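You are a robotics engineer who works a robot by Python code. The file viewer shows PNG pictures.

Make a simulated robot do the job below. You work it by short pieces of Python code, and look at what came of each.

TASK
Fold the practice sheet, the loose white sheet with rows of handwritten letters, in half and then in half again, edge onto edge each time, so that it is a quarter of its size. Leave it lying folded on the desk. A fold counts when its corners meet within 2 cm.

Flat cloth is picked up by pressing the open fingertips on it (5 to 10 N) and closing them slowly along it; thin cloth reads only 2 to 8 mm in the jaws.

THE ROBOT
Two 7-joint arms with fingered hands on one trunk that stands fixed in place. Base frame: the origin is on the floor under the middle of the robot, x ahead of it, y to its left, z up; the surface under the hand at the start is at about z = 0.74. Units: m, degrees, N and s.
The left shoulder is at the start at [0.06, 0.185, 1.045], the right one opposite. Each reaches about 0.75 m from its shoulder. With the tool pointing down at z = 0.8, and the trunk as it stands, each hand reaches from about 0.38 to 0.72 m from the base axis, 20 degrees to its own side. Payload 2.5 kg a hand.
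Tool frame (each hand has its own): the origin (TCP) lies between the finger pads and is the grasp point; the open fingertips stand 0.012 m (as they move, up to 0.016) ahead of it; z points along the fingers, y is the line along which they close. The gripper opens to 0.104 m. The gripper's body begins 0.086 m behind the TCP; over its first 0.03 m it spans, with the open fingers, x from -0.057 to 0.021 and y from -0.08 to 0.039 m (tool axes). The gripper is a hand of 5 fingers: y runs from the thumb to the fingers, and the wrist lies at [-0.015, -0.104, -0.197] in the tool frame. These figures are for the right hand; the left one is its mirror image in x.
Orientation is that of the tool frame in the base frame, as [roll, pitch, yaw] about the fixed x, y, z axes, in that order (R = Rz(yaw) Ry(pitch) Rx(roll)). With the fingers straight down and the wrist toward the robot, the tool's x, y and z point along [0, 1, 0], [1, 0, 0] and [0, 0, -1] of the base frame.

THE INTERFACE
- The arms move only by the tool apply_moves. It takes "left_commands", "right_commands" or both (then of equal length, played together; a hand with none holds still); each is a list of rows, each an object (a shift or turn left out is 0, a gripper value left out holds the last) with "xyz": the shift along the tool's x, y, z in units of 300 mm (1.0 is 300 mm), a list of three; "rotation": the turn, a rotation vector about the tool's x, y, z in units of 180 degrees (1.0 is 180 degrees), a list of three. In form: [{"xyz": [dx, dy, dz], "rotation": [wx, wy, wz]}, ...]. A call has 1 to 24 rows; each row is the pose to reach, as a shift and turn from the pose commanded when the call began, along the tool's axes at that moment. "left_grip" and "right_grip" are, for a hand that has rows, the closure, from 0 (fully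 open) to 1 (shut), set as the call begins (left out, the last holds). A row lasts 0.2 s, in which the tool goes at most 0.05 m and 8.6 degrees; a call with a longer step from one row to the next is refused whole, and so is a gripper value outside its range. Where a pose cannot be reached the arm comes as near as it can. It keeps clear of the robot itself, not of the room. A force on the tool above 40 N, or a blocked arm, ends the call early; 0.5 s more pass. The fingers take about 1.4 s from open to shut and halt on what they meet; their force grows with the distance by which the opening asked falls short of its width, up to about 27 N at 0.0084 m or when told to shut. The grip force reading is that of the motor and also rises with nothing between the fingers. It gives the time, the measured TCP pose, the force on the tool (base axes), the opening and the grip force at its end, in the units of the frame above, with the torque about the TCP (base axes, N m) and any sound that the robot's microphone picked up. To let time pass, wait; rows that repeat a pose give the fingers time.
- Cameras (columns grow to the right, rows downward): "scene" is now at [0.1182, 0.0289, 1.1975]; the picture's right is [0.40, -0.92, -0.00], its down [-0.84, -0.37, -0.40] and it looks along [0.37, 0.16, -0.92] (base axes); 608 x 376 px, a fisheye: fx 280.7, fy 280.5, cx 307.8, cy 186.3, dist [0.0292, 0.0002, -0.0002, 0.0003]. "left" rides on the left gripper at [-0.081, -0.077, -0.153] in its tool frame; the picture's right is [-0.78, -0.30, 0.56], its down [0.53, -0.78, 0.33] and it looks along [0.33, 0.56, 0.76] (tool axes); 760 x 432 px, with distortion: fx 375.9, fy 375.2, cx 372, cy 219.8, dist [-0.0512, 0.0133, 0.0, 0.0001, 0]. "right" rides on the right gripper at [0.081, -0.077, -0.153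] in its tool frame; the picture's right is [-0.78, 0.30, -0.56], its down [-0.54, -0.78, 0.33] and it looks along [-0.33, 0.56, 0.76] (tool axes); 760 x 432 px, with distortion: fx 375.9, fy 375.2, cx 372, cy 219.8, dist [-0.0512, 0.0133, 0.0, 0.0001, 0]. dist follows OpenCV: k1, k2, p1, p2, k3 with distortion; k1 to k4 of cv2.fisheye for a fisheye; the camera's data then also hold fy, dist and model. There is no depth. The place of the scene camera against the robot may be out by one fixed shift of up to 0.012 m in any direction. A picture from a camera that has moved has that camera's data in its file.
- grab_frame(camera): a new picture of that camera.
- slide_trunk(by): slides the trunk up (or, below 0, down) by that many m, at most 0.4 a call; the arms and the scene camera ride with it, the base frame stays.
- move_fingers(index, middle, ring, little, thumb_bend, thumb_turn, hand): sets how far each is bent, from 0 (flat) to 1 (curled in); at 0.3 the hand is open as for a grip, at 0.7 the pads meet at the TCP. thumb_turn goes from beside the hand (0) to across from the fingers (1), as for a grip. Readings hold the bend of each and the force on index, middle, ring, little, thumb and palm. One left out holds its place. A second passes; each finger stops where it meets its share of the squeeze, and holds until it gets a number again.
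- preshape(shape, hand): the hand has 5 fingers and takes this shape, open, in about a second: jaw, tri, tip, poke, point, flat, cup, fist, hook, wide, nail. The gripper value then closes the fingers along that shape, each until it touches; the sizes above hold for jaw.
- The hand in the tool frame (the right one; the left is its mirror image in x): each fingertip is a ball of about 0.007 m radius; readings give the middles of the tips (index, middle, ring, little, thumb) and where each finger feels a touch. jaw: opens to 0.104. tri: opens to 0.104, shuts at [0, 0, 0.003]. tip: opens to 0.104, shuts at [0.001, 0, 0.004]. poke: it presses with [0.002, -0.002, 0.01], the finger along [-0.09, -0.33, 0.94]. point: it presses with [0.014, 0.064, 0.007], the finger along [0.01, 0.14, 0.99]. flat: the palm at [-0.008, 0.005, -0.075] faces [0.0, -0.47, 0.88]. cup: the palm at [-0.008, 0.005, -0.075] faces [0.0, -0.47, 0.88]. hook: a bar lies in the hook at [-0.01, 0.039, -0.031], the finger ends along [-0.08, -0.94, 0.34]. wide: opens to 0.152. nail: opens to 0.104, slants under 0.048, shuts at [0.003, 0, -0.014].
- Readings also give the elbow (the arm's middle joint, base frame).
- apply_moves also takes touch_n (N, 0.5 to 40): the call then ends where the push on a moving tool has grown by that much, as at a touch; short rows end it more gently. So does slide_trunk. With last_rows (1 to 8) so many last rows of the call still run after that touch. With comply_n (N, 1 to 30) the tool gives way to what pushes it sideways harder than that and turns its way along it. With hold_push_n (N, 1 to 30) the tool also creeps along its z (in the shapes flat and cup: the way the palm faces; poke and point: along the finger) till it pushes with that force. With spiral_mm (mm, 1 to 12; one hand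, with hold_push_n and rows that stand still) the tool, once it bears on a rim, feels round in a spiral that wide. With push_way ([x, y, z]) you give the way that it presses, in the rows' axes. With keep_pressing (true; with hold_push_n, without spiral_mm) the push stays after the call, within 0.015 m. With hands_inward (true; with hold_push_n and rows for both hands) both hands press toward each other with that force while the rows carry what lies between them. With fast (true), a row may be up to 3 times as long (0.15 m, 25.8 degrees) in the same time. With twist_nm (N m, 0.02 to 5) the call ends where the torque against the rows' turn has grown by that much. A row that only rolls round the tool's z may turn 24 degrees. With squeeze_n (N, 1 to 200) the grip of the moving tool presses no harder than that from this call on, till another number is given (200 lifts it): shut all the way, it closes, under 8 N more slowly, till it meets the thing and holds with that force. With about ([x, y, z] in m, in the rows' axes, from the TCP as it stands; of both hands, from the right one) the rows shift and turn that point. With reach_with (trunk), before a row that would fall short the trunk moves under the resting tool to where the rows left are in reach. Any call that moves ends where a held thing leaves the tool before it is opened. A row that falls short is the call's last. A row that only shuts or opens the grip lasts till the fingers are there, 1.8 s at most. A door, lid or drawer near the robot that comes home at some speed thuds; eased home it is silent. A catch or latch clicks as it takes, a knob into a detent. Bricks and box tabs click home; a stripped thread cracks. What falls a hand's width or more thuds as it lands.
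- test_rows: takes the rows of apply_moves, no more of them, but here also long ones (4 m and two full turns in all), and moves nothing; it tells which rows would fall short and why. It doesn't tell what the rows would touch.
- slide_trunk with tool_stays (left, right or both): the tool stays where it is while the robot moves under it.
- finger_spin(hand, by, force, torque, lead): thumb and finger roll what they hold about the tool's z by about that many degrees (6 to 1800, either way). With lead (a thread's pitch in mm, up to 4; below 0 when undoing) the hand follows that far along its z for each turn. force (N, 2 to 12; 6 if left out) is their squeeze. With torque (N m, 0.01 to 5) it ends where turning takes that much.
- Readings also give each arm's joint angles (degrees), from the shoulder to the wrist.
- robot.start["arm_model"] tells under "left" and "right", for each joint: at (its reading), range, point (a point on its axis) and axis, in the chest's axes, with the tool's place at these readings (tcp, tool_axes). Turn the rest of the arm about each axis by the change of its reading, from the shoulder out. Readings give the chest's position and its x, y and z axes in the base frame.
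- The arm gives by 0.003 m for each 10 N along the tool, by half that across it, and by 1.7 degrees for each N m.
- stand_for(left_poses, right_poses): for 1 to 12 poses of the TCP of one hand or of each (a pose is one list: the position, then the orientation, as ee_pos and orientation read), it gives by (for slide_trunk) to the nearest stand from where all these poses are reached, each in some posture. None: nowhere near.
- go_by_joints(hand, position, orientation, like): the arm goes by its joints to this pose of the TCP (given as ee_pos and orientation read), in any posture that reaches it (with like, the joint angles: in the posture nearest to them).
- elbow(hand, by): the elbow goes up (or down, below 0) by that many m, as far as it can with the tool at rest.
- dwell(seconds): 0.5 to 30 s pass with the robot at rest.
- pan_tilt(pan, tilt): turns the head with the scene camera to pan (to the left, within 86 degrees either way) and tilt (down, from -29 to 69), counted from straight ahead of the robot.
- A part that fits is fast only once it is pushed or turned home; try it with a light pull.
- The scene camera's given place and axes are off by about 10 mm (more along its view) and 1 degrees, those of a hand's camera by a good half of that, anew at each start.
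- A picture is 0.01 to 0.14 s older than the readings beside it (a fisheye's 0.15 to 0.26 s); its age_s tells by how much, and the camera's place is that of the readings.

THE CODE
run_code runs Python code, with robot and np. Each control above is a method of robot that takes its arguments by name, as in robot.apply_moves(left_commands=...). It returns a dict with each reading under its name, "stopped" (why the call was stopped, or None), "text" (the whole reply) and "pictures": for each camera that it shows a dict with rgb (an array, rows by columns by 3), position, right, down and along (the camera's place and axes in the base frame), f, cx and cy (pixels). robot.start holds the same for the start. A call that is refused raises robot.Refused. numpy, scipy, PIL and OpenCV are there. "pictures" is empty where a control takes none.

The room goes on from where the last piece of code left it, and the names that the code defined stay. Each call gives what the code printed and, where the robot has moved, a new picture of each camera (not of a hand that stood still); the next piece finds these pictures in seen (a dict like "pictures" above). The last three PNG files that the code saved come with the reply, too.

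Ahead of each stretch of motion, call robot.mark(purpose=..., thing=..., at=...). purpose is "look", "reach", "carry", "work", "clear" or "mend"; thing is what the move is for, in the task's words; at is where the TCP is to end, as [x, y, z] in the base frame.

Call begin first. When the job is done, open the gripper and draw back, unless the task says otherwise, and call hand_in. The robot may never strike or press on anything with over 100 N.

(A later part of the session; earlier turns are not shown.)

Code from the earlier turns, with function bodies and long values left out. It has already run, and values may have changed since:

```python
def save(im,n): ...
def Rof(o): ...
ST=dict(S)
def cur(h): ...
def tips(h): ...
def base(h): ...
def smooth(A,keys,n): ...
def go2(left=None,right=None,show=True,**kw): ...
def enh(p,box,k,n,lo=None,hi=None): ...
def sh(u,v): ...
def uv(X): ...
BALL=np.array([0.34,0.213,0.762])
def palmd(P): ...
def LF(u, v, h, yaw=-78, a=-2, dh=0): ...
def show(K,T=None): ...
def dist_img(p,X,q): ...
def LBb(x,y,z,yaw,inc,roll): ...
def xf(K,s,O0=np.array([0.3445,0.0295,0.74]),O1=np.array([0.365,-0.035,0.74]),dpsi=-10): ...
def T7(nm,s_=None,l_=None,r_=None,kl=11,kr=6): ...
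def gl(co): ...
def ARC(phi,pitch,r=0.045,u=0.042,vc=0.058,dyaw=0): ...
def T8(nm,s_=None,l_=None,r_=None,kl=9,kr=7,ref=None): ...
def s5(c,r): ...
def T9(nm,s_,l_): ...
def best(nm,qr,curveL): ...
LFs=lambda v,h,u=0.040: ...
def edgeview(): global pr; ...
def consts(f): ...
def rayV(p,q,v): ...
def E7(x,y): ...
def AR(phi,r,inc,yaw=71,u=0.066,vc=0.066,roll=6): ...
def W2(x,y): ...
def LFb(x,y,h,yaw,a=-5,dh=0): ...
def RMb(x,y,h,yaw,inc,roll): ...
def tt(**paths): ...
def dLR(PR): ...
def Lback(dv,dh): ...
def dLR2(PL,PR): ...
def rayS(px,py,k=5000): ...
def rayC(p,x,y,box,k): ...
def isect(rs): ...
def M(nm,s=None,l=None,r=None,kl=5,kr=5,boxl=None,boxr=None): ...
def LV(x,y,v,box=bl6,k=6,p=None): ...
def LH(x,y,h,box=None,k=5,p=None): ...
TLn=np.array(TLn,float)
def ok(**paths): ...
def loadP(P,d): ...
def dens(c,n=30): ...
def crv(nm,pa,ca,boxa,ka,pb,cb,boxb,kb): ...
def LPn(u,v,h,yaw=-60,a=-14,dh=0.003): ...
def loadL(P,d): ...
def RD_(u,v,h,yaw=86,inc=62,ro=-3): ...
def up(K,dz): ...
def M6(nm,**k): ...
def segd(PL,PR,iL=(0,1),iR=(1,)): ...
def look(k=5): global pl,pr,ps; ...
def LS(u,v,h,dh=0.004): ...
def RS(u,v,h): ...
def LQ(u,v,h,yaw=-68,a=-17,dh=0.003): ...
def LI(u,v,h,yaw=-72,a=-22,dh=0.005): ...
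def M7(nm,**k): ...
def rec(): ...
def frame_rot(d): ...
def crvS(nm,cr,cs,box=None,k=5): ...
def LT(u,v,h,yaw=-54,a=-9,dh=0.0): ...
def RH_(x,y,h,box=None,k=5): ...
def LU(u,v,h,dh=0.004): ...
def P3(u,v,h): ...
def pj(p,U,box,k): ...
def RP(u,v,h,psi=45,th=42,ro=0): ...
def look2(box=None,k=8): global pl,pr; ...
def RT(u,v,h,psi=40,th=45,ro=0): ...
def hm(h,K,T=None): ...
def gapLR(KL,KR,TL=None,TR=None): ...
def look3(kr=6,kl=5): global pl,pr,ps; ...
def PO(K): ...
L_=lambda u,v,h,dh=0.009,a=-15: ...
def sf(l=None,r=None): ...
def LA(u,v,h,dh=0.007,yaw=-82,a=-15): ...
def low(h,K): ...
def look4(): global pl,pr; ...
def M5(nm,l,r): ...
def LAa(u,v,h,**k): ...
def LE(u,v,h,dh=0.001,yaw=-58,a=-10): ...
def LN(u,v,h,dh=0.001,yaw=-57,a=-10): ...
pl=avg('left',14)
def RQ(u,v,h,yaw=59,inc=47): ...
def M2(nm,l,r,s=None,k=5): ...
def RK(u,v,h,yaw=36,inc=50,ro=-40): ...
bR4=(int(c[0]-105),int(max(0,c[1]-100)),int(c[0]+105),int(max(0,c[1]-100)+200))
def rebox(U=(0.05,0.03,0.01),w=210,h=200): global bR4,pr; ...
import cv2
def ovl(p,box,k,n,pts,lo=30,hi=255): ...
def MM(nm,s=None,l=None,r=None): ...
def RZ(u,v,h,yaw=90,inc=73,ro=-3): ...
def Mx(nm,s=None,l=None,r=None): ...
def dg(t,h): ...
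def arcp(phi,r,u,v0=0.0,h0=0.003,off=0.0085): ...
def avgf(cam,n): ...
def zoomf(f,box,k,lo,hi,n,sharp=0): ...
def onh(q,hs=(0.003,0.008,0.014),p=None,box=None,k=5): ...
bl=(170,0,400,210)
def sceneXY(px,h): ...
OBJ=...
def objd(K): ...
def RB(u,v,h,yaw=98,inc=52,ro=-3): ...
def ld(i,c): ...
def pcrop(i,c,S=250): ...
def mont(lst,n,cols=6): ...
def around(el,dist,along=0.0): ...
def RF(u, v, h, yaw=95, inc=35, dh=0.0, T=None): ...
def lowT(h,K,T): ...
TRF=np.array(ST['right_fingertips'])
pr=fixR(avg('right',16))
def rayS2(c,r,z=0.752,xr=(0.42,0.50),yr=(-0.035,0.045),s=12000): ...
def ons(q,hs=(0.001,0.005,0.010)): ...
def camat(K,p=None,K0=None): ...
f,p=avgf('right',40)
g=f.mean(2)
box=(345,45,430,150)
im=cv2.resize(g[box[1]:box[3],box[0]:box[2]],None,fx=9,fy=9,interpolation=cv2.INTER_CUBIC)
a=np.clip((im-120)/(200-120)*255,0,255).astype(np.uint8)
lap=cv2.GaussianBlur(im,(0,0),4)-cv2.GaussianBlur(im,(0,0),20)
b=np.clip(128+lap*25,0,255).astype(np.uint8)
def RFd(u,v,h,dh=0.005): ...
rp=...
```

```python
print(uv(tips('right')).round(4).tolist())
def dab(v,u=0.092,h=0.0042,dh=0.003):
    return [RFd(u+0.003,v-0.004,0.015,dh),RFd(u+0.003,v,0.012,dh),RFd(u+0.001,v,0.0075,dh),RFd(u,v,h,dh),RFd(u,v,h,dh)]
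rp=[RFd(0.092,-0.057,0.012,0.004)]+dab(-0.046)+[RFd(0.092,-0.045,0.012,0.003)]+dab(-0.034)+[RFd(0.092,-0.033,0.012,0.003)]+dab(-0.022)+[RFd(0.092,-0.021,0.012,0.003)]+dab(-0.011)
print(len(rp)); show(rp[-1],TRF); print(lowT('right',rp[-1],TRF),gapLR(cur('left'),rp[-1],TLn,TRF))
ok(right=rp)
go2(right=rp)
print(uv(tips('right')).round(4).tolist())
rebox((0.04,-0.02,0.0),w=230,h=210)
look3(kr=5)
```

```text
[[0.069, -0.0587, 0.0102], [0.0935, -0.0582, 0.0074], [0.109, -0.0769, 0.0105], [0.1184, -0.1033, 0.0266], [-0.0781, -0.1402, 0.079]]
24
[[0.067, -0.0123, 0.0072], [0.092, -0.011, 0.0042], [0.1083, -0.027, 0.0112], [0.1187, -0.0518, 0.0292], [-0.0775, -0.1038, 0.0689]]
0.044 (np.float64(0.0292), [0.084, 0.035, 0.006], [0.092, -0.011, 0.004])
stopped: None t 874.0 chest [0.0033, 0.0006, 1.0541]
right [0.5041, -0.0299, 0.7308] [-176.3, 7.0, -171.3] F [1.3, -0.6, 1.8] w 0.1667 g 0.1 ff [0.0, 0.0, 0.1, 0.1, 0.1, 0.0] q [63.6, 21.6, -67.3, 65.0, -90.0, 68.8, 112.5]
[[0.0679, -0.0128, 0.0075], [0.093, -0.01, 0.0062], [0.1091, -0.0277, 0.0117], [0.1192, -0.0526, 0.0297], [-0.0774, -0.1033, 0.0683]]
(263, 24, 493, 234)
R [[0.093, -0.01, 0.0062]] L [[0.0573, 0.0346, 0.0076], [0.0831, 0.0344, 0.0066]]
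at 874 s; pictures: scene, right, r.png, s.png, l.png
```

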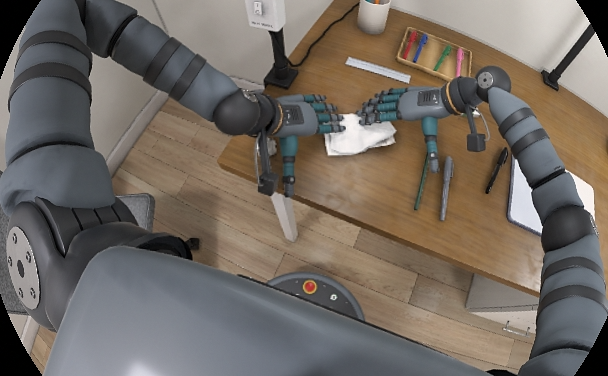

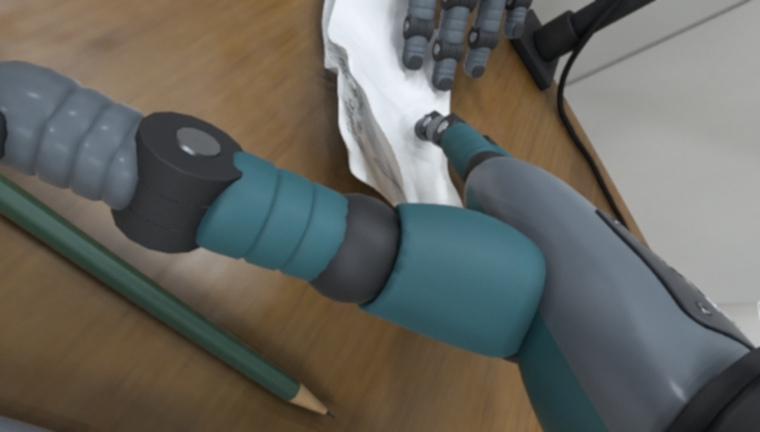

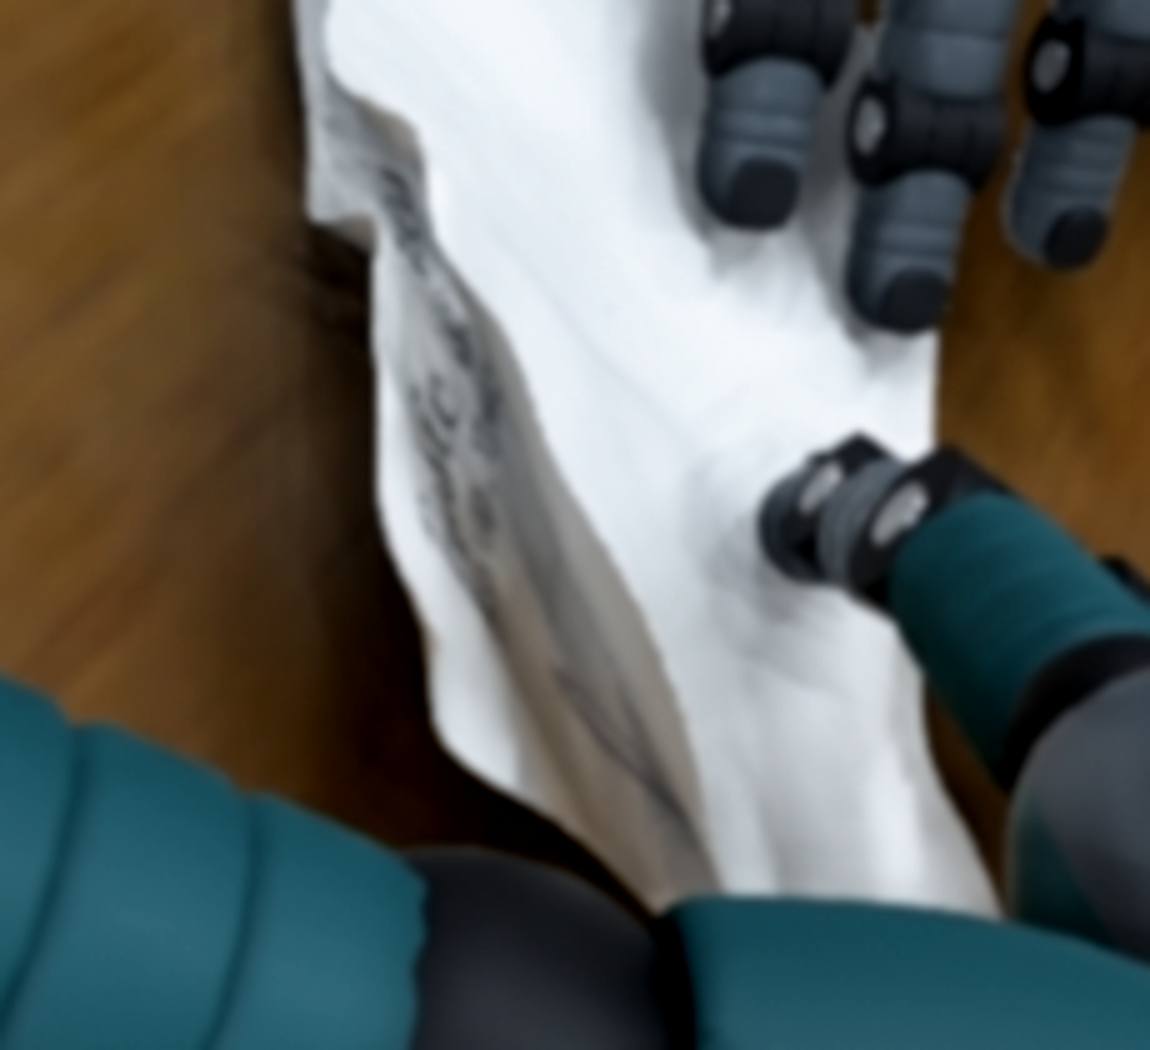

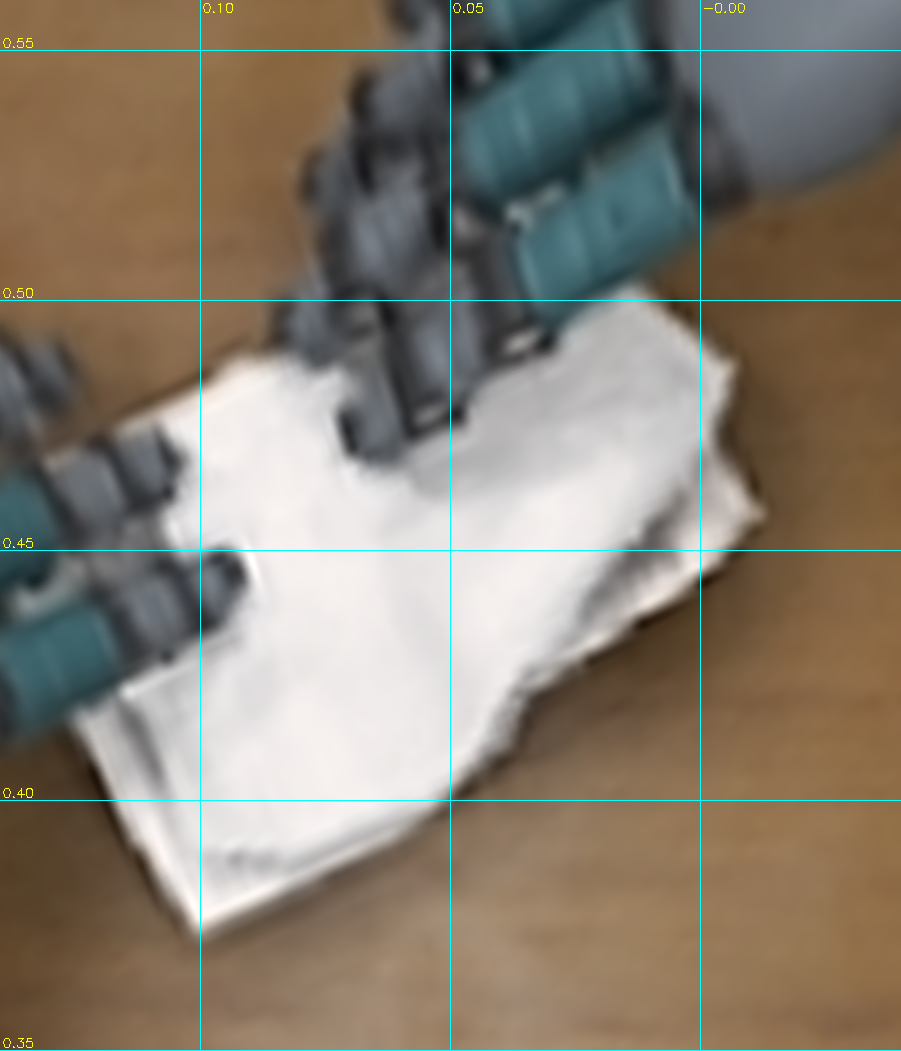

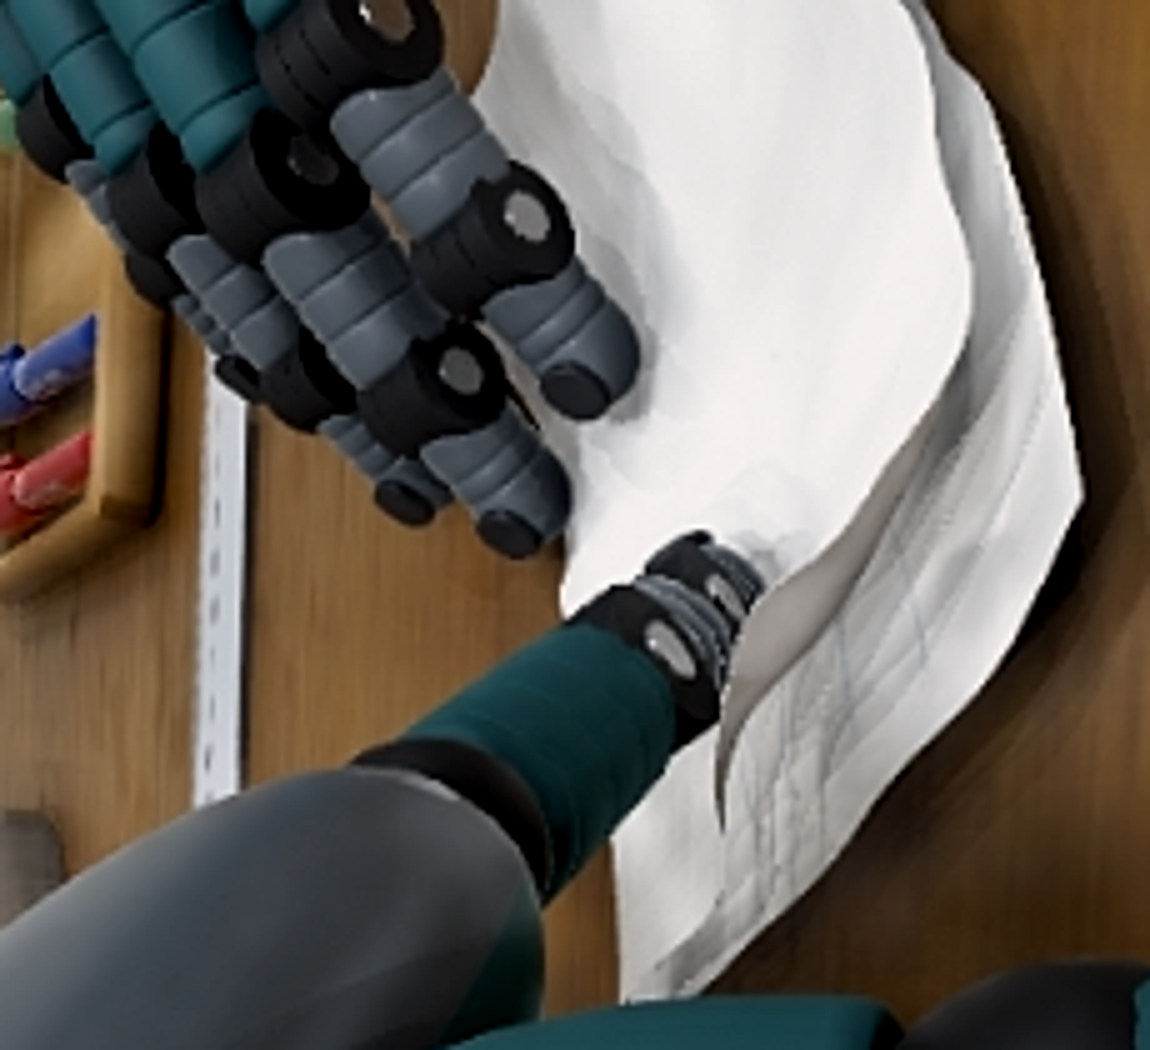

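```python
Mx('LL',s=(765,512),r=(442,742))
crvS('ULedge',[(420,130),(435,230),(500,335),(545,440),(610,550),(660,650),(690,740),(710,850)],[(500,700),(580,590),(640,515),(690,465),(712,420),(730,385),(733,362),(700,335),(640,288)],bR4,5)
crvS('LLedge',[(312,215),(372,250),(375,380),(380,500),(428,630),(440,742),(520,800),(600,850)],[(420,820),(500,750),(530,690),(620,630),(720,565),(765,512),(715,440)],bR4,5)
for q in [(203,935),(78,718),(240,358),(110,420)]: print(q,ons(q,(0.001,0.008,0.016,0.022)))
Mx('UR',s=(205,858),l=(722,825)); Mx('UR',s=(190,840),l=(722,825))
```

```text
LL [0.0077, -0.0651, 0.0198] [0.0026, 0.0026]
ULedge [[-0.0006, -0.0095, 0.0252, 0.0], [0.0038, -0.0163, 0.0224, 0.0], [0.0066, -0.0307, 0.0298, 0.0], [0.0087, -0.0427, 0.0342, 0.0], [0.0119, -0.0542, 0.0393, 0.0], [0.0167, -0.0616, 0.0402, 0.0], [0.0245, -0.065, 0.0358, 0.0], [0.0372, -0.0676, 0.0253, 0.0]]
LLedge [[0.0006, -0.0049, 0.005, 0.0], [-0.0066, -0.0291, 0.0292, 0.0], [-0.0084, -0.046, 0.0346, 0.0], [-0.0041, -0.0526, 0.0302, 0.0], [0.0029, -0.0604, 0.028, 0.0], [0.0113, -0.0641, 0.019, 0.0001], [0.0226, -0.0646, 0.0159, 0.0], [0.0288, -0.0663, 0.0149, 0.0034]]
(203, 935) [[-3, 68, 1], [-7, 69, 8], [-11, 70, 16], [-14, 71, 22]]
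(78, 718) [[48, 69, 1], [43, 70, 8], [38, 71, 16], [34, 71, 22]]
(240, 358) [[95, 4, 1], [90, 6, 8], [84, 9, 16], [79, 10, 22]]
(110, 420) [[97, 33, 1], [92, 35, 8], [85, 37, 16], [81, 38, 22]]
UR [0.0072, 0.0762, 0.0317] [0.0175, 0.0175]
UR [0.0113, 0.0755, 0.03] [0.0158, 0.0158]
at 874 s; pictures: none, as the robot has not moved
```

```python
for q in [(566,535),(560,600),(615,835),(620,900),(622,1000),(700,1000),(800,895),(900,780),(980,690),(1083,495),(1040,280),(985,95)]:
    print('l',q,onh(q,(0.001,0.006,0.012,0.02),pl,bl))
for q in [(938,340),(935,440),(920,680),(930,760),(1000,915),(865,30)]:
    print('r',q,onh(q,(0.001,0.006,0.012,0.02)))
for q in [(130,412),(170,395),(240,358),(50,458)]: print('s',q,ons(q,(0.001,0.006,0.012)))
Mx('LR',s=(203,935),l=(1083,495))
print(uv(np.array(pl['position'])))
enh(pl,(200,60,420,260),5,'l2.png',40,255)
```

```text
l (566, 535) [[94, -8, 1], [86, 0, 6], [75, 9, 12], [62, 22, 20]]
l (560, 600) [[99, -1, 1], [90, 7, 6], [80, 16, 12], [66, 28, 20]]
l (615, 835) [[97, 38, 1], [88, 44, 6], [78, 51, 12], [64, 60, 20]]
l (620, 900) [[99, 47, 1], [90, 52, 6], [80, 59, 12], [66, 67, 20]]
l (622, 1000) [[104, 59, 1], [95, 64, 6], [84, 70, 12], [70, 77, 20]]
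l (700, 1000) [[85, 69, 1], [77, 73, 6], [67, 78, 12], [54, 85, 20]]
l (800, 895) [[60, 68, 1], [53, 73, 6], [45, 78, 12], [34, 85, 20]]
l (900, 780) [[38, 67, 1], [32, 71, 6], [25, 77, 12], [16, 84, 20]]
l (980, 690) [[23, 66, 1], [18, 71, 6], [11, 76, 12], [3, 83, 20]]
l (1083, 495) [[3, 59, 1], [-2, 63, 6], [-7, 69, 12], [-14, 77, 20]]
l (1040, 280) [[-1, 35, 1], [-5, 41, 6], [-10, 48, 12], [-17, 58, 20]]
l (985, 95) [[-1, 12, 1], [-6, 19, 6], [-11, 27, 12], [-17, 38, 20]]
r (938, 340) [[102, 39, 1], [96, 32, 6], [88, 24, 12], [78, 14, 20]]
r (935, 440) [[101, 21, 1], [95, 16, 6], [87, 9, 12], [77, -1, 20]]
r (920, 680) [[97, -17, 1], [91, -22, 6], [84, -27, 12], [74, -34, 20]]
r (930, 760) [[99, -28, 1], [93, -32, 6], [85, -37, 12], [75, -43, 20]]
r (1000, 915) [[112, -45, 1], [106, -48, 6], [97, -52, 12], [87, -58, 20]]
r (865, 30) [[88, 85, 1], [82, 77, 6], [75, 67, 12], [66, 54, 20]]
s (130, 412) [[96, 29, 1], [93, 30, 6], [88, 32, 12]]
s (170, 395) [[95, 20, 1], [92, 22, 6], [87, 23, 12]]
s (240, 358) [[95, 4, 1], [91, 6, 6], [87, 7, 12]]
s (50, 458) [[96, 48, 1], [92, 49, 6], [88, 50, 12]]
LR [-0.0084, 0.0699, 0.0127] [0.0007, 0.0007]
[[-0.0929  0.1649  0.1112]]
at 874 s; pictures: l2.png
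```

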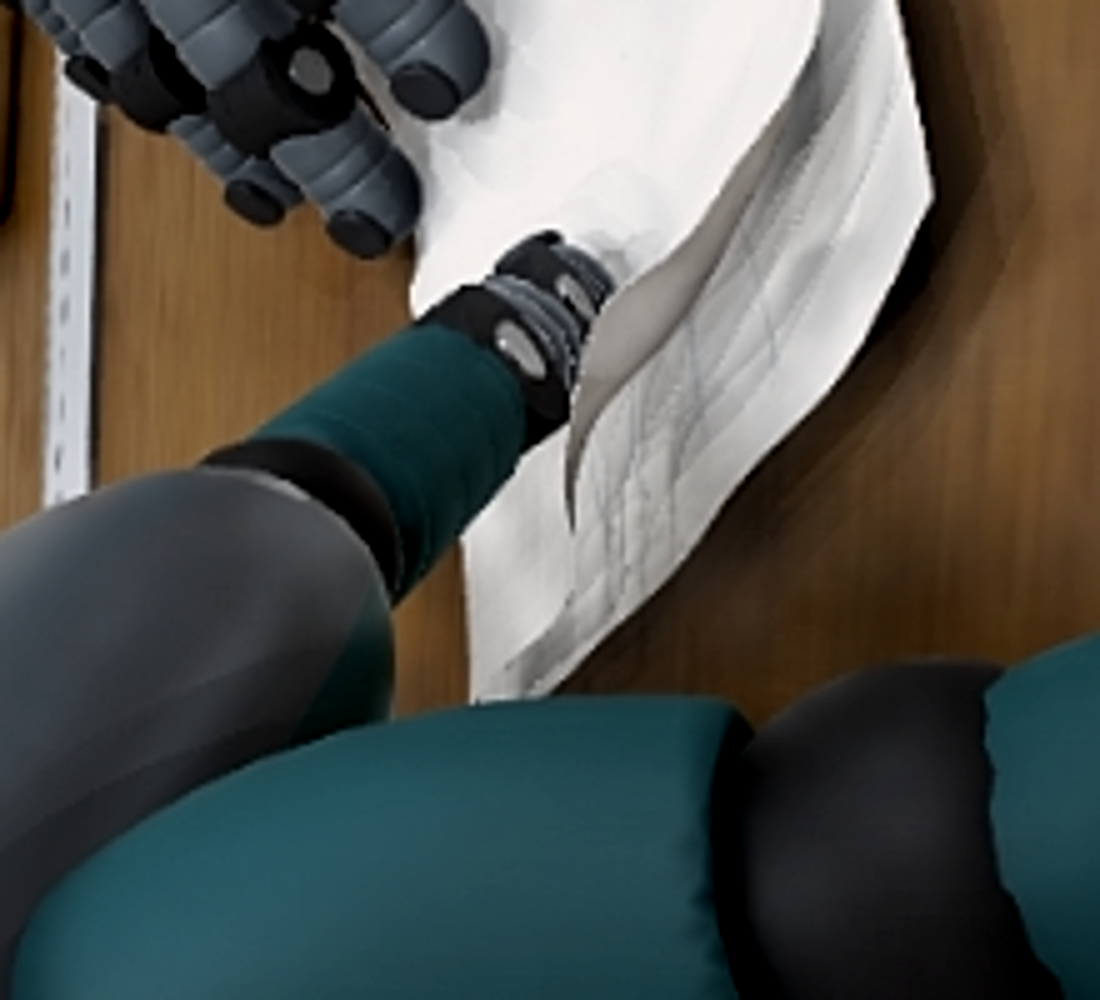

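```python
Kc=cur('right')
def camp(pos,o): return camat((np.array(pos),Rof(o)),pr,Kc)
c863=camp([0.5343,-0.0725,0.7379],[-172.8,16.0,-161.2]); c869=camp([0.5184,-0.0713,0.7317],[-176.7,1.9,-175.9])
for q in [(500,730),(580,778),(660,840),(755,895),(832,540),(815,470),(828,385)]: print(863,q,onh(q,(0.001,0.004,0.008),c863,(308,0,538,210)))
for q in [(580,690),(720,755),(800,790),(885,812),(885,540),(897,435),(862,375),(840,170),(350,510)]: print(869,q,onh(q,(0.001,0.004,0.008,0.015),c869,(272,0,502,210)))
for q in [(768,540),(770,440),(650,318)]: print(q,ons(q,(0.001,0.008,0.015,0.022)))
print(onh((722,825),(0.02,0.025,0.03,0.035),pl,bl))
for q in [(190,840),(165,800),(150,760)]: print(q,ons(q,(0.02,0.025,0.03,0.035)))
```

```text
863 (500, 730) [[52, -72, 1], [49, -75, 4], [45, -79, 8]]
863 (580, 778) [[67, -69, 1], [64, -72, 4], [59, -76, 8]]
863 (660, 840) [[85, -67, 1], [81, -70, 4], [76, -74, 8]]
863 (755, 895) [[107, -62, 1], [103, -65, 4], [97, -69, 8]]
863 (832, 540) [[111, 2, 1], [106, -3, 4], [100, -9, 8]]
863 (815, 470) [[103, 9, 1], [99, 5, 4], [94, -2, 8]]
863 (828, 385) [[103, 26, 1], [99, 21, 4], [93, 14, 8]]
869 (580, 690) [[50, -64, 1], [47, -66, 4], [44, -70, 8], [38, -75, 15]]
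869 (720, 755) [[71, -66, 1], [68, -69, 4], [64, -72, 8], [57, -77, 15]]
869 (800, 790) [[84, -67, 1], [81, -70, 4], [76, -73, 8], [69, -78, 15]]
869 (885, 812) [[99, -66, 1], [95, -68, 4], [91, -71, 8], [83, -77, 15]]
869 (885, 540) [[105, -23, 1], [102, -26, 4], [97, -30, 8], [89, -37, 15]]
869 (897, 435) [[111, -3, 1], [107, -6, 4], [102, -11, 8], [93, -20, 15]]
869 (862, 375) [[105, 5, 1], [101, 1, 4], [96, -4, 8], [88, -13, 15]]
869 (840, 170) [[106, 43, 1], [102, 39, 4], [97, 33, 8], [89, 22, 15]]
869 (350, 510) [[20, -52, 1], [18, -54, 4], [15, -58, 8], [11, -64, 15]]
(768, 540) [[11, -70, 1], [7, -67, 8], [3, -64, 15], [-2, -61, 22]]
(770, 440) [[28, -81, 1], [24, -77, 8], [19, -74, 15], [15, -71, 22]]
(650, 318) [[61, -72, 1], [57, -69, 8], [52, -65, 15], [47, -62, 22]]
[[44, 71, 20], [36, 77, 25], [29, 82, 30], [21, 87, 35]]
(190, 840) [[4, 64, 20], [1, 65, 25], [-2, 65, 30], [-5, 66, 35]]
(165, 800) [[13, 64, 20], [10, 65, 25], [7, 66, 30], [4, 67, 35]]
(150, 760) [[21, 63, 20], [18, 64, 25], [15, 65, 30], [12, 65, 35]]
at 874 s; pictures: none, as the robot has not moved
```

```python
print(BALL, OBJ)
LAMP=np.array([[x,y,z] for x in np.linspace(0.505,0.57,6) for y in np.linspace(0.247,0.313,6) for z in(0.74,0.755)]+[[0.54,0.28,z] for z in np.linspace(0.755,1.0,20)])
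def lampd(K):
    A,r=hm('left',K,TLn); return round(float((np.linalg.norm(A[:,None]-LAMP[None],axis=2)-r[:,None]).min()),3)
for u,v,h,yaw,a in [(0.059,0.05,0.03,-55,-8),(0.059,0.075,0.055,-62,-8),(0.055,0.09,0.045,-65,-8),(0.055,0.085,0.025,-65,-8),(0.05,0.085,0.025,-72,-4),(0.05,0.04,0.04,-72,-4),(0.05,0.0,0.055,-72,-4),(0.05,-0.03,0.055,-72,-8)]:
    K=LF(u,v,h,yaw,a,0.0); print((u,v,h,yaw,a),palmd(K),lampd(K),lowT('left',K,TLn),gapLR(K,cur('right'),TLn,TRF)[0],tt(left=[K])[:60]); show(K,TLn)
```

```text
[0.34  0.213 0.762] {'eraser': (array([ 0.6252, -0.1621,  0.748 ]), 0.025, 0.012), 'ball2': (array([ 0.7871, -0.2024,  0.76  ]), 0.024, 0.045), 'tray1': (array([0.705 , 0.0382, 0.76  ]), 0.01, 0.025), 'tray2': (array([ 0.6884, -0.0462,  0.76  ]), 0.01, 0.025), 'tray3': (array([ 0.6776, -0.1305,  0.76  ]), 0.01, 0.025)}
(0.059, 0.05, 0.03, -55, -8) [0.056 0.044] 0.095 0.06 0.0459 every row is in reach
[[0.059, 0.05, 0.03], [0.0846, 0.0465, 0.03], [0.1018, 0.0537, 0.0449], [0.1135, 0.0751, 0.0681], [-0.0718, 0.172, 0.0654]]
(0.059, 0.075, 0.055, -62, -8) [0.059 0.059] 0.101 0.089 0.0769 every row is in reach
[[0.059, 0.075, 0.055], [0.084, 0.0684, 0.055], [0.102, 0.0734, 0.0699], [0.1161, 0.0933, 0.0931], [-0.056, 0.212, 0.0904]]
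(0.055, 0.09, 0.045, -65, -8) [0.042 0.051] 0.092 0.081 0.0847 every row is in reach
[[0.055, 0.09, 0.045], [0.0796, 0.0821, 0.045], [0.0978, 0.0862, 0.0599], [0.113, 0.1052, 0.0831], [-0.0527, 0.2329, 0.0804]]
(0.055, 0.085, 0.025, -65, -8) [0.028 0.031] 0.081 0.061 0.0739 every row is in reach
[[0.055, 0.085, 0.025], [0.0796, 0.0771, 0.025], [0.0978, 0.0812, 0.0399], [0.113, 0.1002, 0.0631], [-0.0527, 0.2279, 0.0604]]
(0.05, 0.085, 0.025, -72, -4) [0.023 0.026] 0.084 0.052 0.0702 every row is in reach
[[0.05, 0.085, 0.025], [0.0732, 0.0735, 0.025], [0.0922, 0.0758, 0.0392], [0.1107, 0.0937, 0.0609], [-0.0344, 0.2442, 0.0535]]
(0.05, 0.04, 0.04, -72, -4) [0.057 0.032] 0.108 0.063 0.0348 every row is in reach
[[0.05, 0.04, 0.04], [0.0732, 0.0285, 0.04], [0.0922, 0.0308, 0.0542], [0.1107, 0.0487, 0.0759], [-0.0344, 0.1992, 0.0685]]
(0.05, 0.0, 0.055, -72, -4) [0.09  0.056] 0.122 0.078 0.0255 every row is in reach
[[0.05, 0.0, 0.055], [0.0732, -0.0115, 0.055], [0.0922, -0.0092, 0.0692], [0.1107, 0.0087, 0.0909], [-0.0344, 0.1592, 0.0835]]
(0.05, -0.03, 0.055, -72, -8) [0.114 0.08 ] 0.138 0.085 0.0098 every row is in reach
[[0.05, -0.03, 0.055], [0.0735, -0.0409, 0.055], [0.092, -0.039, 0.0699], [0.1094, -0.0219, 0.0931], [-0.0395, 0.1249, 0.0904]]
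at 874 s; pictures: scene
```

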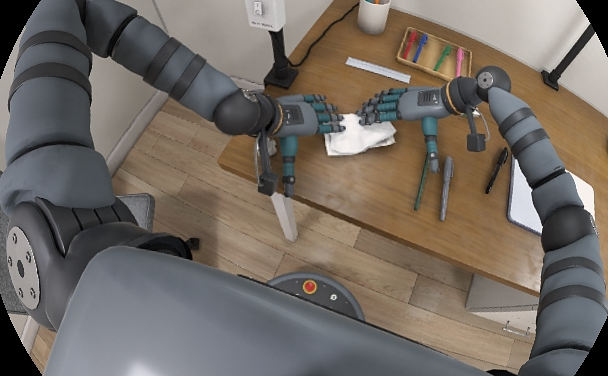

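```python
def RP(u,v,h,dh=0.0): return RF(u,v,h,93,40,dh)
rp=[RFd(0.092,-0.010,0.011,0.002),RP(0.088,-0.005,0.013,0.001),RP(0.0855,-0.004,0.009),RP(0.085,-0.004,0.0062),RP(0.085,-0.004,0.0042),RP(0.085,-0.004,0.0042)]
show(rp[-1],TRF); print(lowT('right',rp[-1],TRF),gapLR(cur('left'),rp[-1],TLn,TRF))
ok(right=rp)
robot.mark(purpose='work',thing='practice sheet: pin the line of the second fold',at=list(rp[-1][0]))
go2(right=rp)
print(uv(tips('right')).round(4).tolist())
lp=smooth(base('left'),[LF(0.058,0.037,0.016,-50,-8,0),LF(0.058,0.048,0.036,-55,-8,0),LF(0.057,0.070,0.058,-61,-8,0),LF(0.055,0.092,0.056,-65,-8,0)],12)
print(np.min([palmd(K) for K in lp],0))
ok(left=lp)
robot.mark(purpose='reach',thing='back of the R half of the practice sheet',at=list(lp[-1][0]))
go2(left=lp)
rebox((0.04,0.0,0.01),w=230,h=210)
look3(kr=5)
```

```text
[[0.0601, -0.0079, 0.0042], [0.085, -0.004, 0.0042], [0.1018, -0.0181, 0.0136], [0.1124, -0.0414, 0.0333], [-0.0808, -0.113, 0.0506]]
0.039 (np.float64(0.0216), [0.084, 0.036, 0.006], [0.085, -0.004, 0.004])
stopped: None t 875.5 chest [0.0032, 0.0005, 1.0541]
right [0.5079, -0.0242, 0.7299] [-177.5, 13.9, -165.3] F [1.2, -1.5, 2.9] w 0.1671 g 0.0 ff [0.1, 0.1, 0.0, 0.0, 0.0, 0.1] q [61.3, 23.6, -66.4, 68.8, -90.1, 65.2, 104.4]
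[[0.0612, -0.0074, 0.0077], [0.0862, -0.0037, 0.0073], [0.1032, -0.0179, 0.0163], [0.1137, -0.0414, 0.036], [-0.0797, -0.1128, 0.052]]
[0.05  0.041]
stopped: stopped in row 10 (left hand): the held thing left the tool; the commanded pose is now the measured one t 877.8 chest [0.0044, 0.0006, 1.0544]
left [0.3931, 0.2195, 0.7859] [-172.7, -22.4, 30.3] F [0.4, 0.1, 0.2] w 0.1681 g 0.1 ff [0.0, 0.0, 0.0, 0.0, 0.1, 0.0] q [-40.3, 130.7, 7.5, 131.6, 24.2, -21.4, 52.2]
stopped: None t 879.2 chest [0.0042, 0.001, 1.0544]
left [0.3865, 0.2469, 0.7868] [-172.9, -22.1, 25.0] F [-0.6, 0.6, 0.1] w 0.1681 g 0.0 ff [0.1, 0.0, 0.0, 0.1, 0.0, 0.0] q [-32.8, 128.8, -3.2, 129.3, 21.3, -10.5, 46.3]
(295, 0, 525, 210)
R [[0.0851, -0.004, 0.0078]] L [[0.0543, 0.0902, 0.0573], [0.0795, 0.0832, 0.0559]]
at 879 s; pictures: scene, right, left, r.png, s.png, l.png
```

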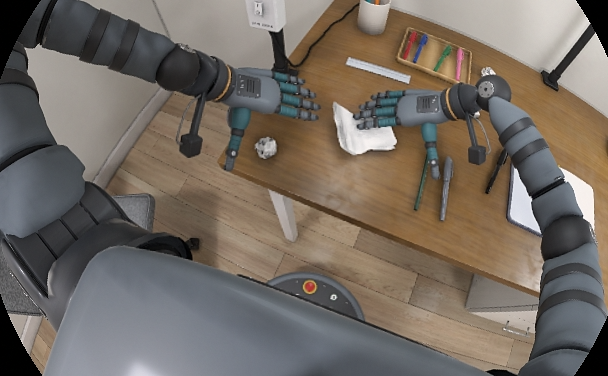

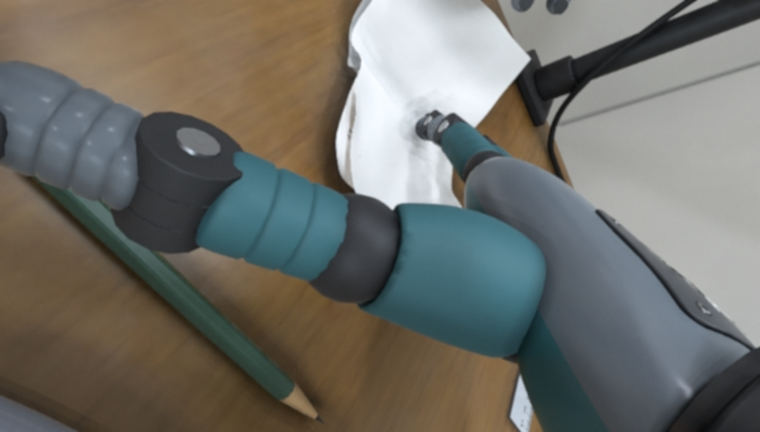

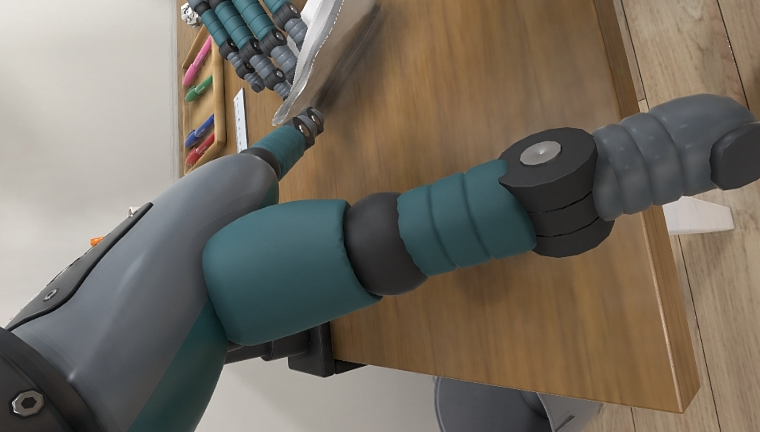

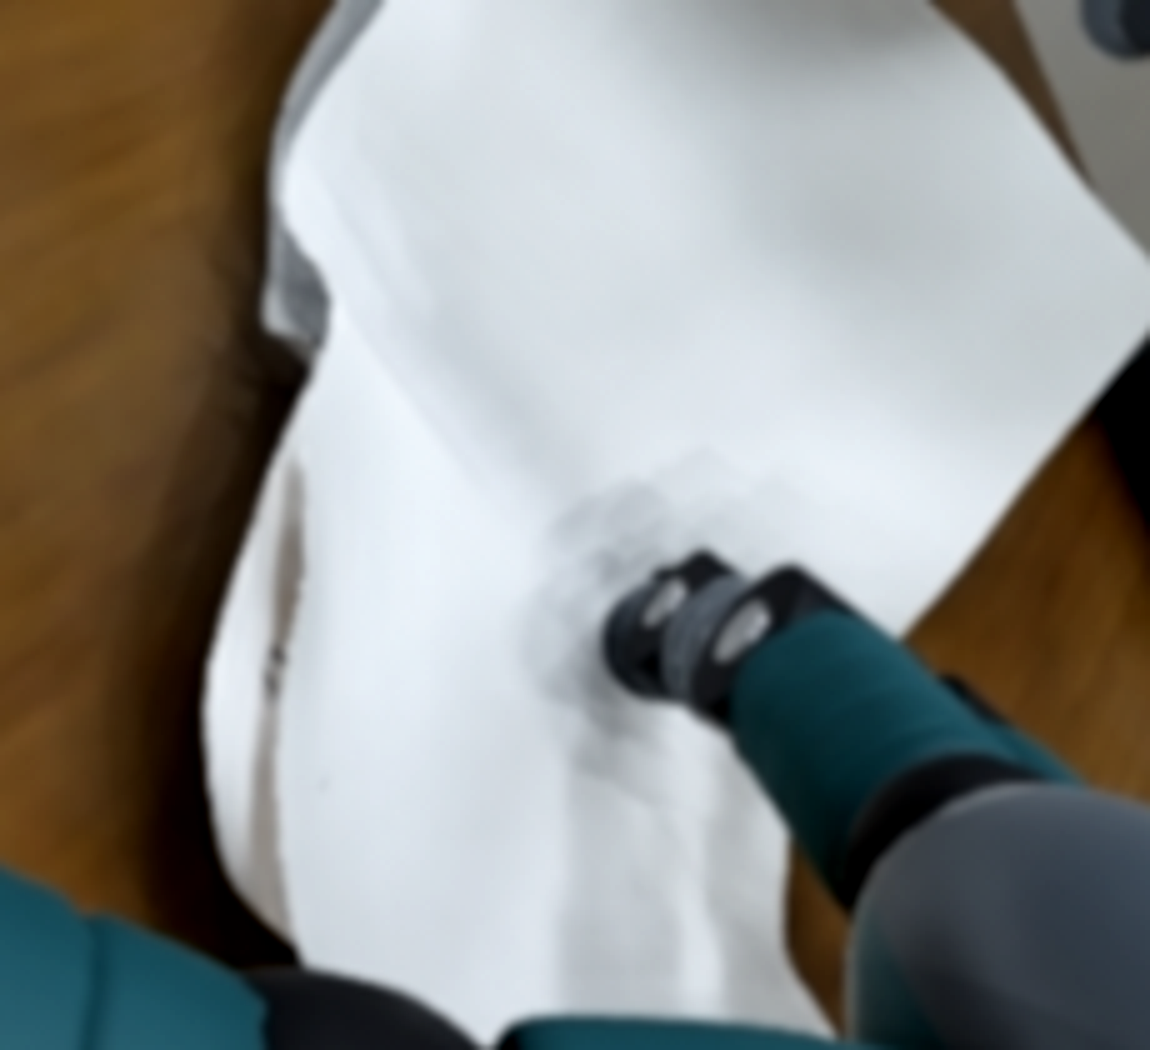

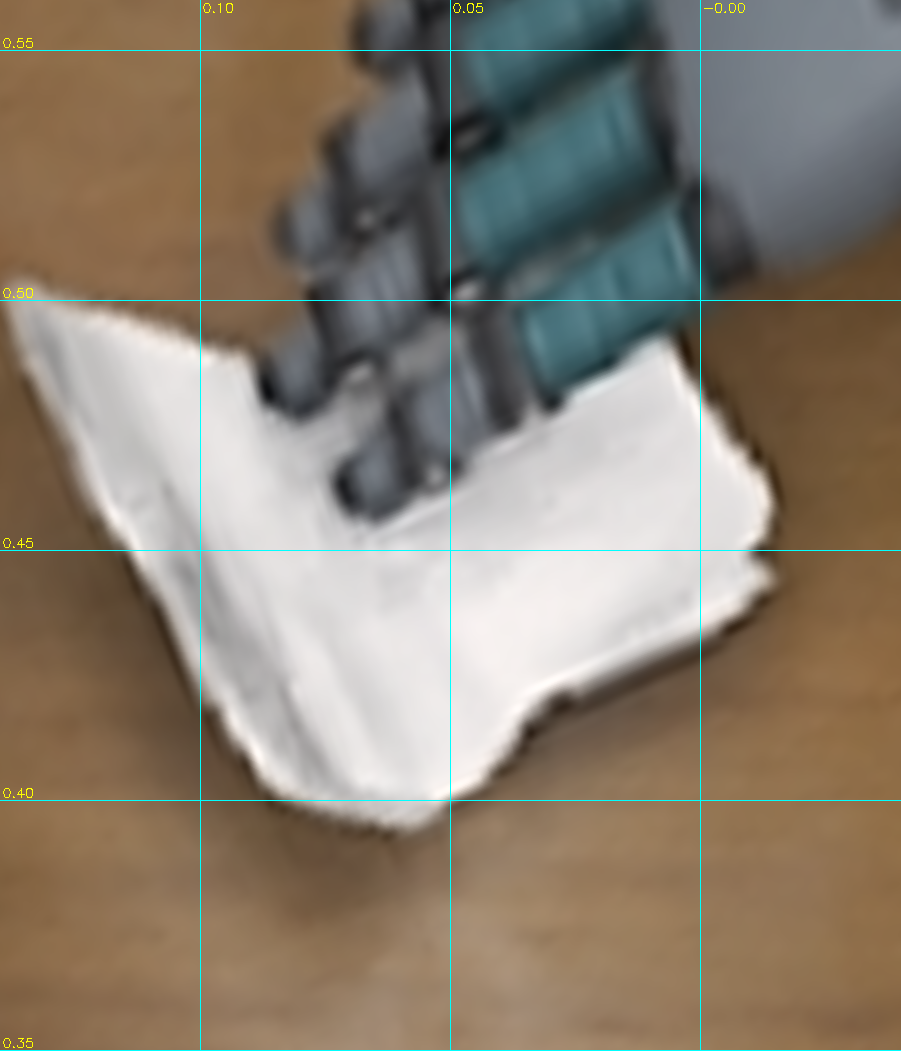

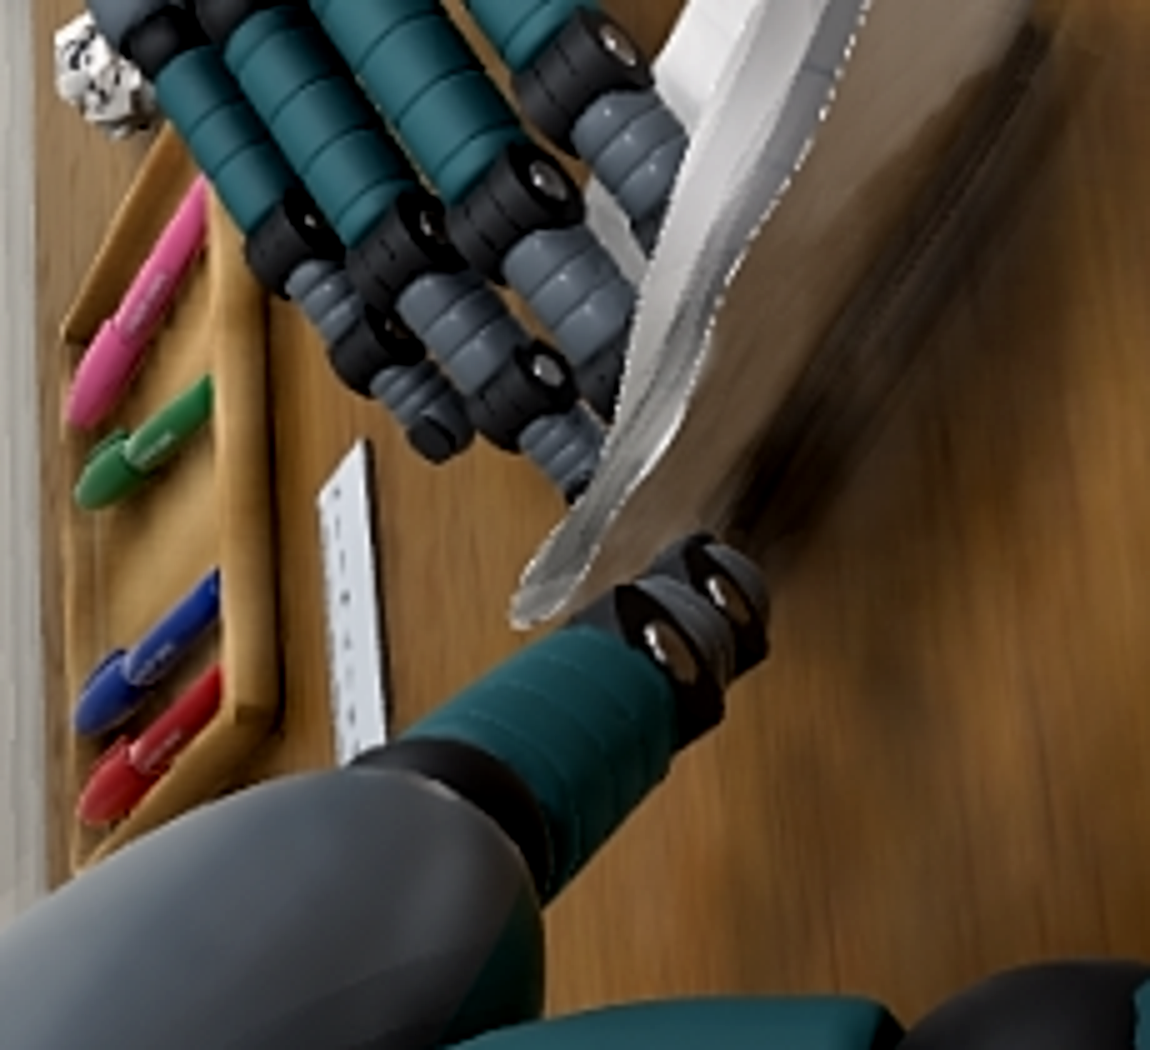

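```python
Mx('CR',s=(10,278),l=(520,622),r=(1174,298))
Mx('CR',s=(10,278),l=(520,622)); Mx('CR',s=(10,278),r=(1174,298))
def crvSL(nm,cl,cs,box=None,k=5):
    out=[]; RB_=[rayS(*q) for q in dens(cs)]
    for q in cl:
        ra=rayC(pl,*q,box or bl,k); res=[isect([ra,rb]) for rb in RB_]; i=int(np.argmin([e[0] for X,e in res]))
        out.append((np.ravel(uv(res[i][0]))*1000).round().astype(int).tolist()+[round(float(res[i][1][0]*1000),1)])
    print(nm,out)
crvSL('LRedge',[(570,600),(625,505),(690,410),(715,310),(780,200),(830,100),(868,5)],[(8,285),(30,370),(70,440),(95,505),(160,600),(200,700),(265,790),(330,815),(410,830)])
crvS('far',[(905,638),(970,565),(1040,470),(1110,385)],[(330,385),(250,358),(170,335),(90,308),(10,278)],bR4,5)
Mx('LL',s=(775,580),r=(215,800))
print(ST['right_wrist_force'],uv(tips('right')).round(4).tolist())
for q in [(775,580),(772,500)]: print(q,ons(q,(0.003,0.008,0.014,0.02)))
```

```text
CR [0.0889, 0.0466, 0.0551] [0.0023, 0.0003, 0.0022]
CR [0.0868, 0.0482, 0.0558] [0.0009, 0.0009]
CR [0.0892, 0.0468, 0.0548] [0.0022, 0.0022]
LRedge [[81, 50, 52, 0.1], [64, 52, 51, 0.0], [48, 54, 49, 0.1], [35, 53, 52, 0.0], [20, 53, 50, 0.1], [6, 54, 50, 0.0], [-4, 53, 50, 0.0]]
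far [[0.11, 0.027, 0.0103, 0.0], [0.1109, 0.0362, 0.0195, 0.0], [0.106, 0.0432, 0.0318, 0.0001], [0.0973, 0.045, 0.0441, 0.0014]]
LL [-0.0021, -0.0633, 0.0117] [0.0009, 0.0009]
[1.3, -0.5, 2.0] [[0.0606, -0.0071, 0.0083], [0.0851, -0.004, 0.0078], [0.1027, -0.0188, 0.0162], [0.1131, -0.0424, 0.0357], [-0.0803, -0.1136, 0.0512]]
(775, 580) [[2, -67, 3], [-1, -65, 8], [-4, -62, 14], [-8, -59, 20]]
(772, 500) [[16, -74, 3], [13, -72, 8], [10, -69, 14], [6, -67, 20]]
at 879 s; pictures: none, as the robot has not moved
```

```python
def LM(u,v,h,yaw=-65,a=-6,dh=0.0):
    R=LF(u,v,h,yaw,a,dh)[1]; return (np.r_[sh(u,v),0.74+h]-R@TLn[1],R)
def arcL(phi,r,u,v0=0.005,h0=0.003,off=0.009):
    t=np.radians(phi); return (u,v0+r*np.cos(t)+off*np.sin(t),h0+r*np.sin(t)-off*np.cos(t))
PR=RP(0.085,-0.004,0.0042)
keys=[LM(0.076,0.072,0.036,-64,-5),LM(0.072,0.050,0.027,-63,-3),LM(*arcL(55,0.042,0.071),-63,-3),LM(*arcL(75,0.042,0.071),-63,-4),LM(*arcL(95,0.043,0.071),-63,-5),LM(*arcL(108,0.044,0.071),-63,-6)]
lp=smooth(base('left'),keys,18)
for K in lp: print(np.round(uv(np.array([K[0]+K[1]@t for t in TLn[:2]]))*1000).astype(int).tolist(),end=' ')
print(np.min([palmd(K) for K in lp],0),min(gapLR(K,PR,TLn,TRF)[0] for K in lp),min(lowT('left',K,TLn) for K in lp))
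rp=[PR]*len(lp)
ok(left=lp,right=rp)
robot.mark(purpose='work',thing='practice sheet: turn the R half over for the second fold',at=list(lp[-1][0]))
go2(left=lp,right=rp)
look3(kr=5)
```

```text
[[55, 91, 53], [79, 83, 53]] [[54, 89, 49], [79, 81, 49]] [[53, 87, 46], [78, 79, 46]] [[53, 85, 41], [77, 77, 41]] [[52, 81, 37], [76, 73, 37]] [[51, 76, 33], [75, 69, 33]] [[49, 71, 29], [74, 63, 29]] [[48, 64, 27], [73, 56, 27]] [[47, 57, 27], [72, 49, 27]] [[47, 49, 29], [71, 42, 29]] [[46, 43, 33], [71, 35, 33]] [[46, 38, 37], [71, 30, 37]] [[46, 32, 41], [71, 25, 41]] [[46, 27, 44], [71, 19, 44]] [[46, 21, 46], [71, 14, 46]] [[46, 16, 47], [71, 9, 47]] [[46, 11, 47], [71, 4, 47]] [[46, 7, 48], [71, 0, 48]] [0.034 0.026] 0.0226 0.053
stopped: None t 883.2 chest [0.0044, 0.0004, 1.0544]
left [0.4168, 0.1674, 0.7762] [-174.9, -21.5, 27.0] F [-0.7, -0.6, 0.0] w 0.1681 g 0.1 ff [0.0, 0.0, 0.0, 0.0, 0.0, 0.0] q [-53.1, 135.9, 21.9, 126.2, 26.3, -22.3, 52.8]
right [0.5081, -0.0262, 0.7284] [-177.4, 14.0, -165.3] F [-0.4, 0.4, 1.6] w 0.167 g 0.1 ff [0.1, 0.0, 0.0, 0.0, 0.0, 0.1] q [61.4, 23.4, -66.5, 68.5, -90.2, 65.2, 104.2]
R [[0.0847, -0.0047, 0.0066]] L [[0.044, 0.006, 0.0502], [0.0694, -0.0006, 0.0487]]
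at 883 s; pictures: scene, left, r.png, s.png, l.png
```

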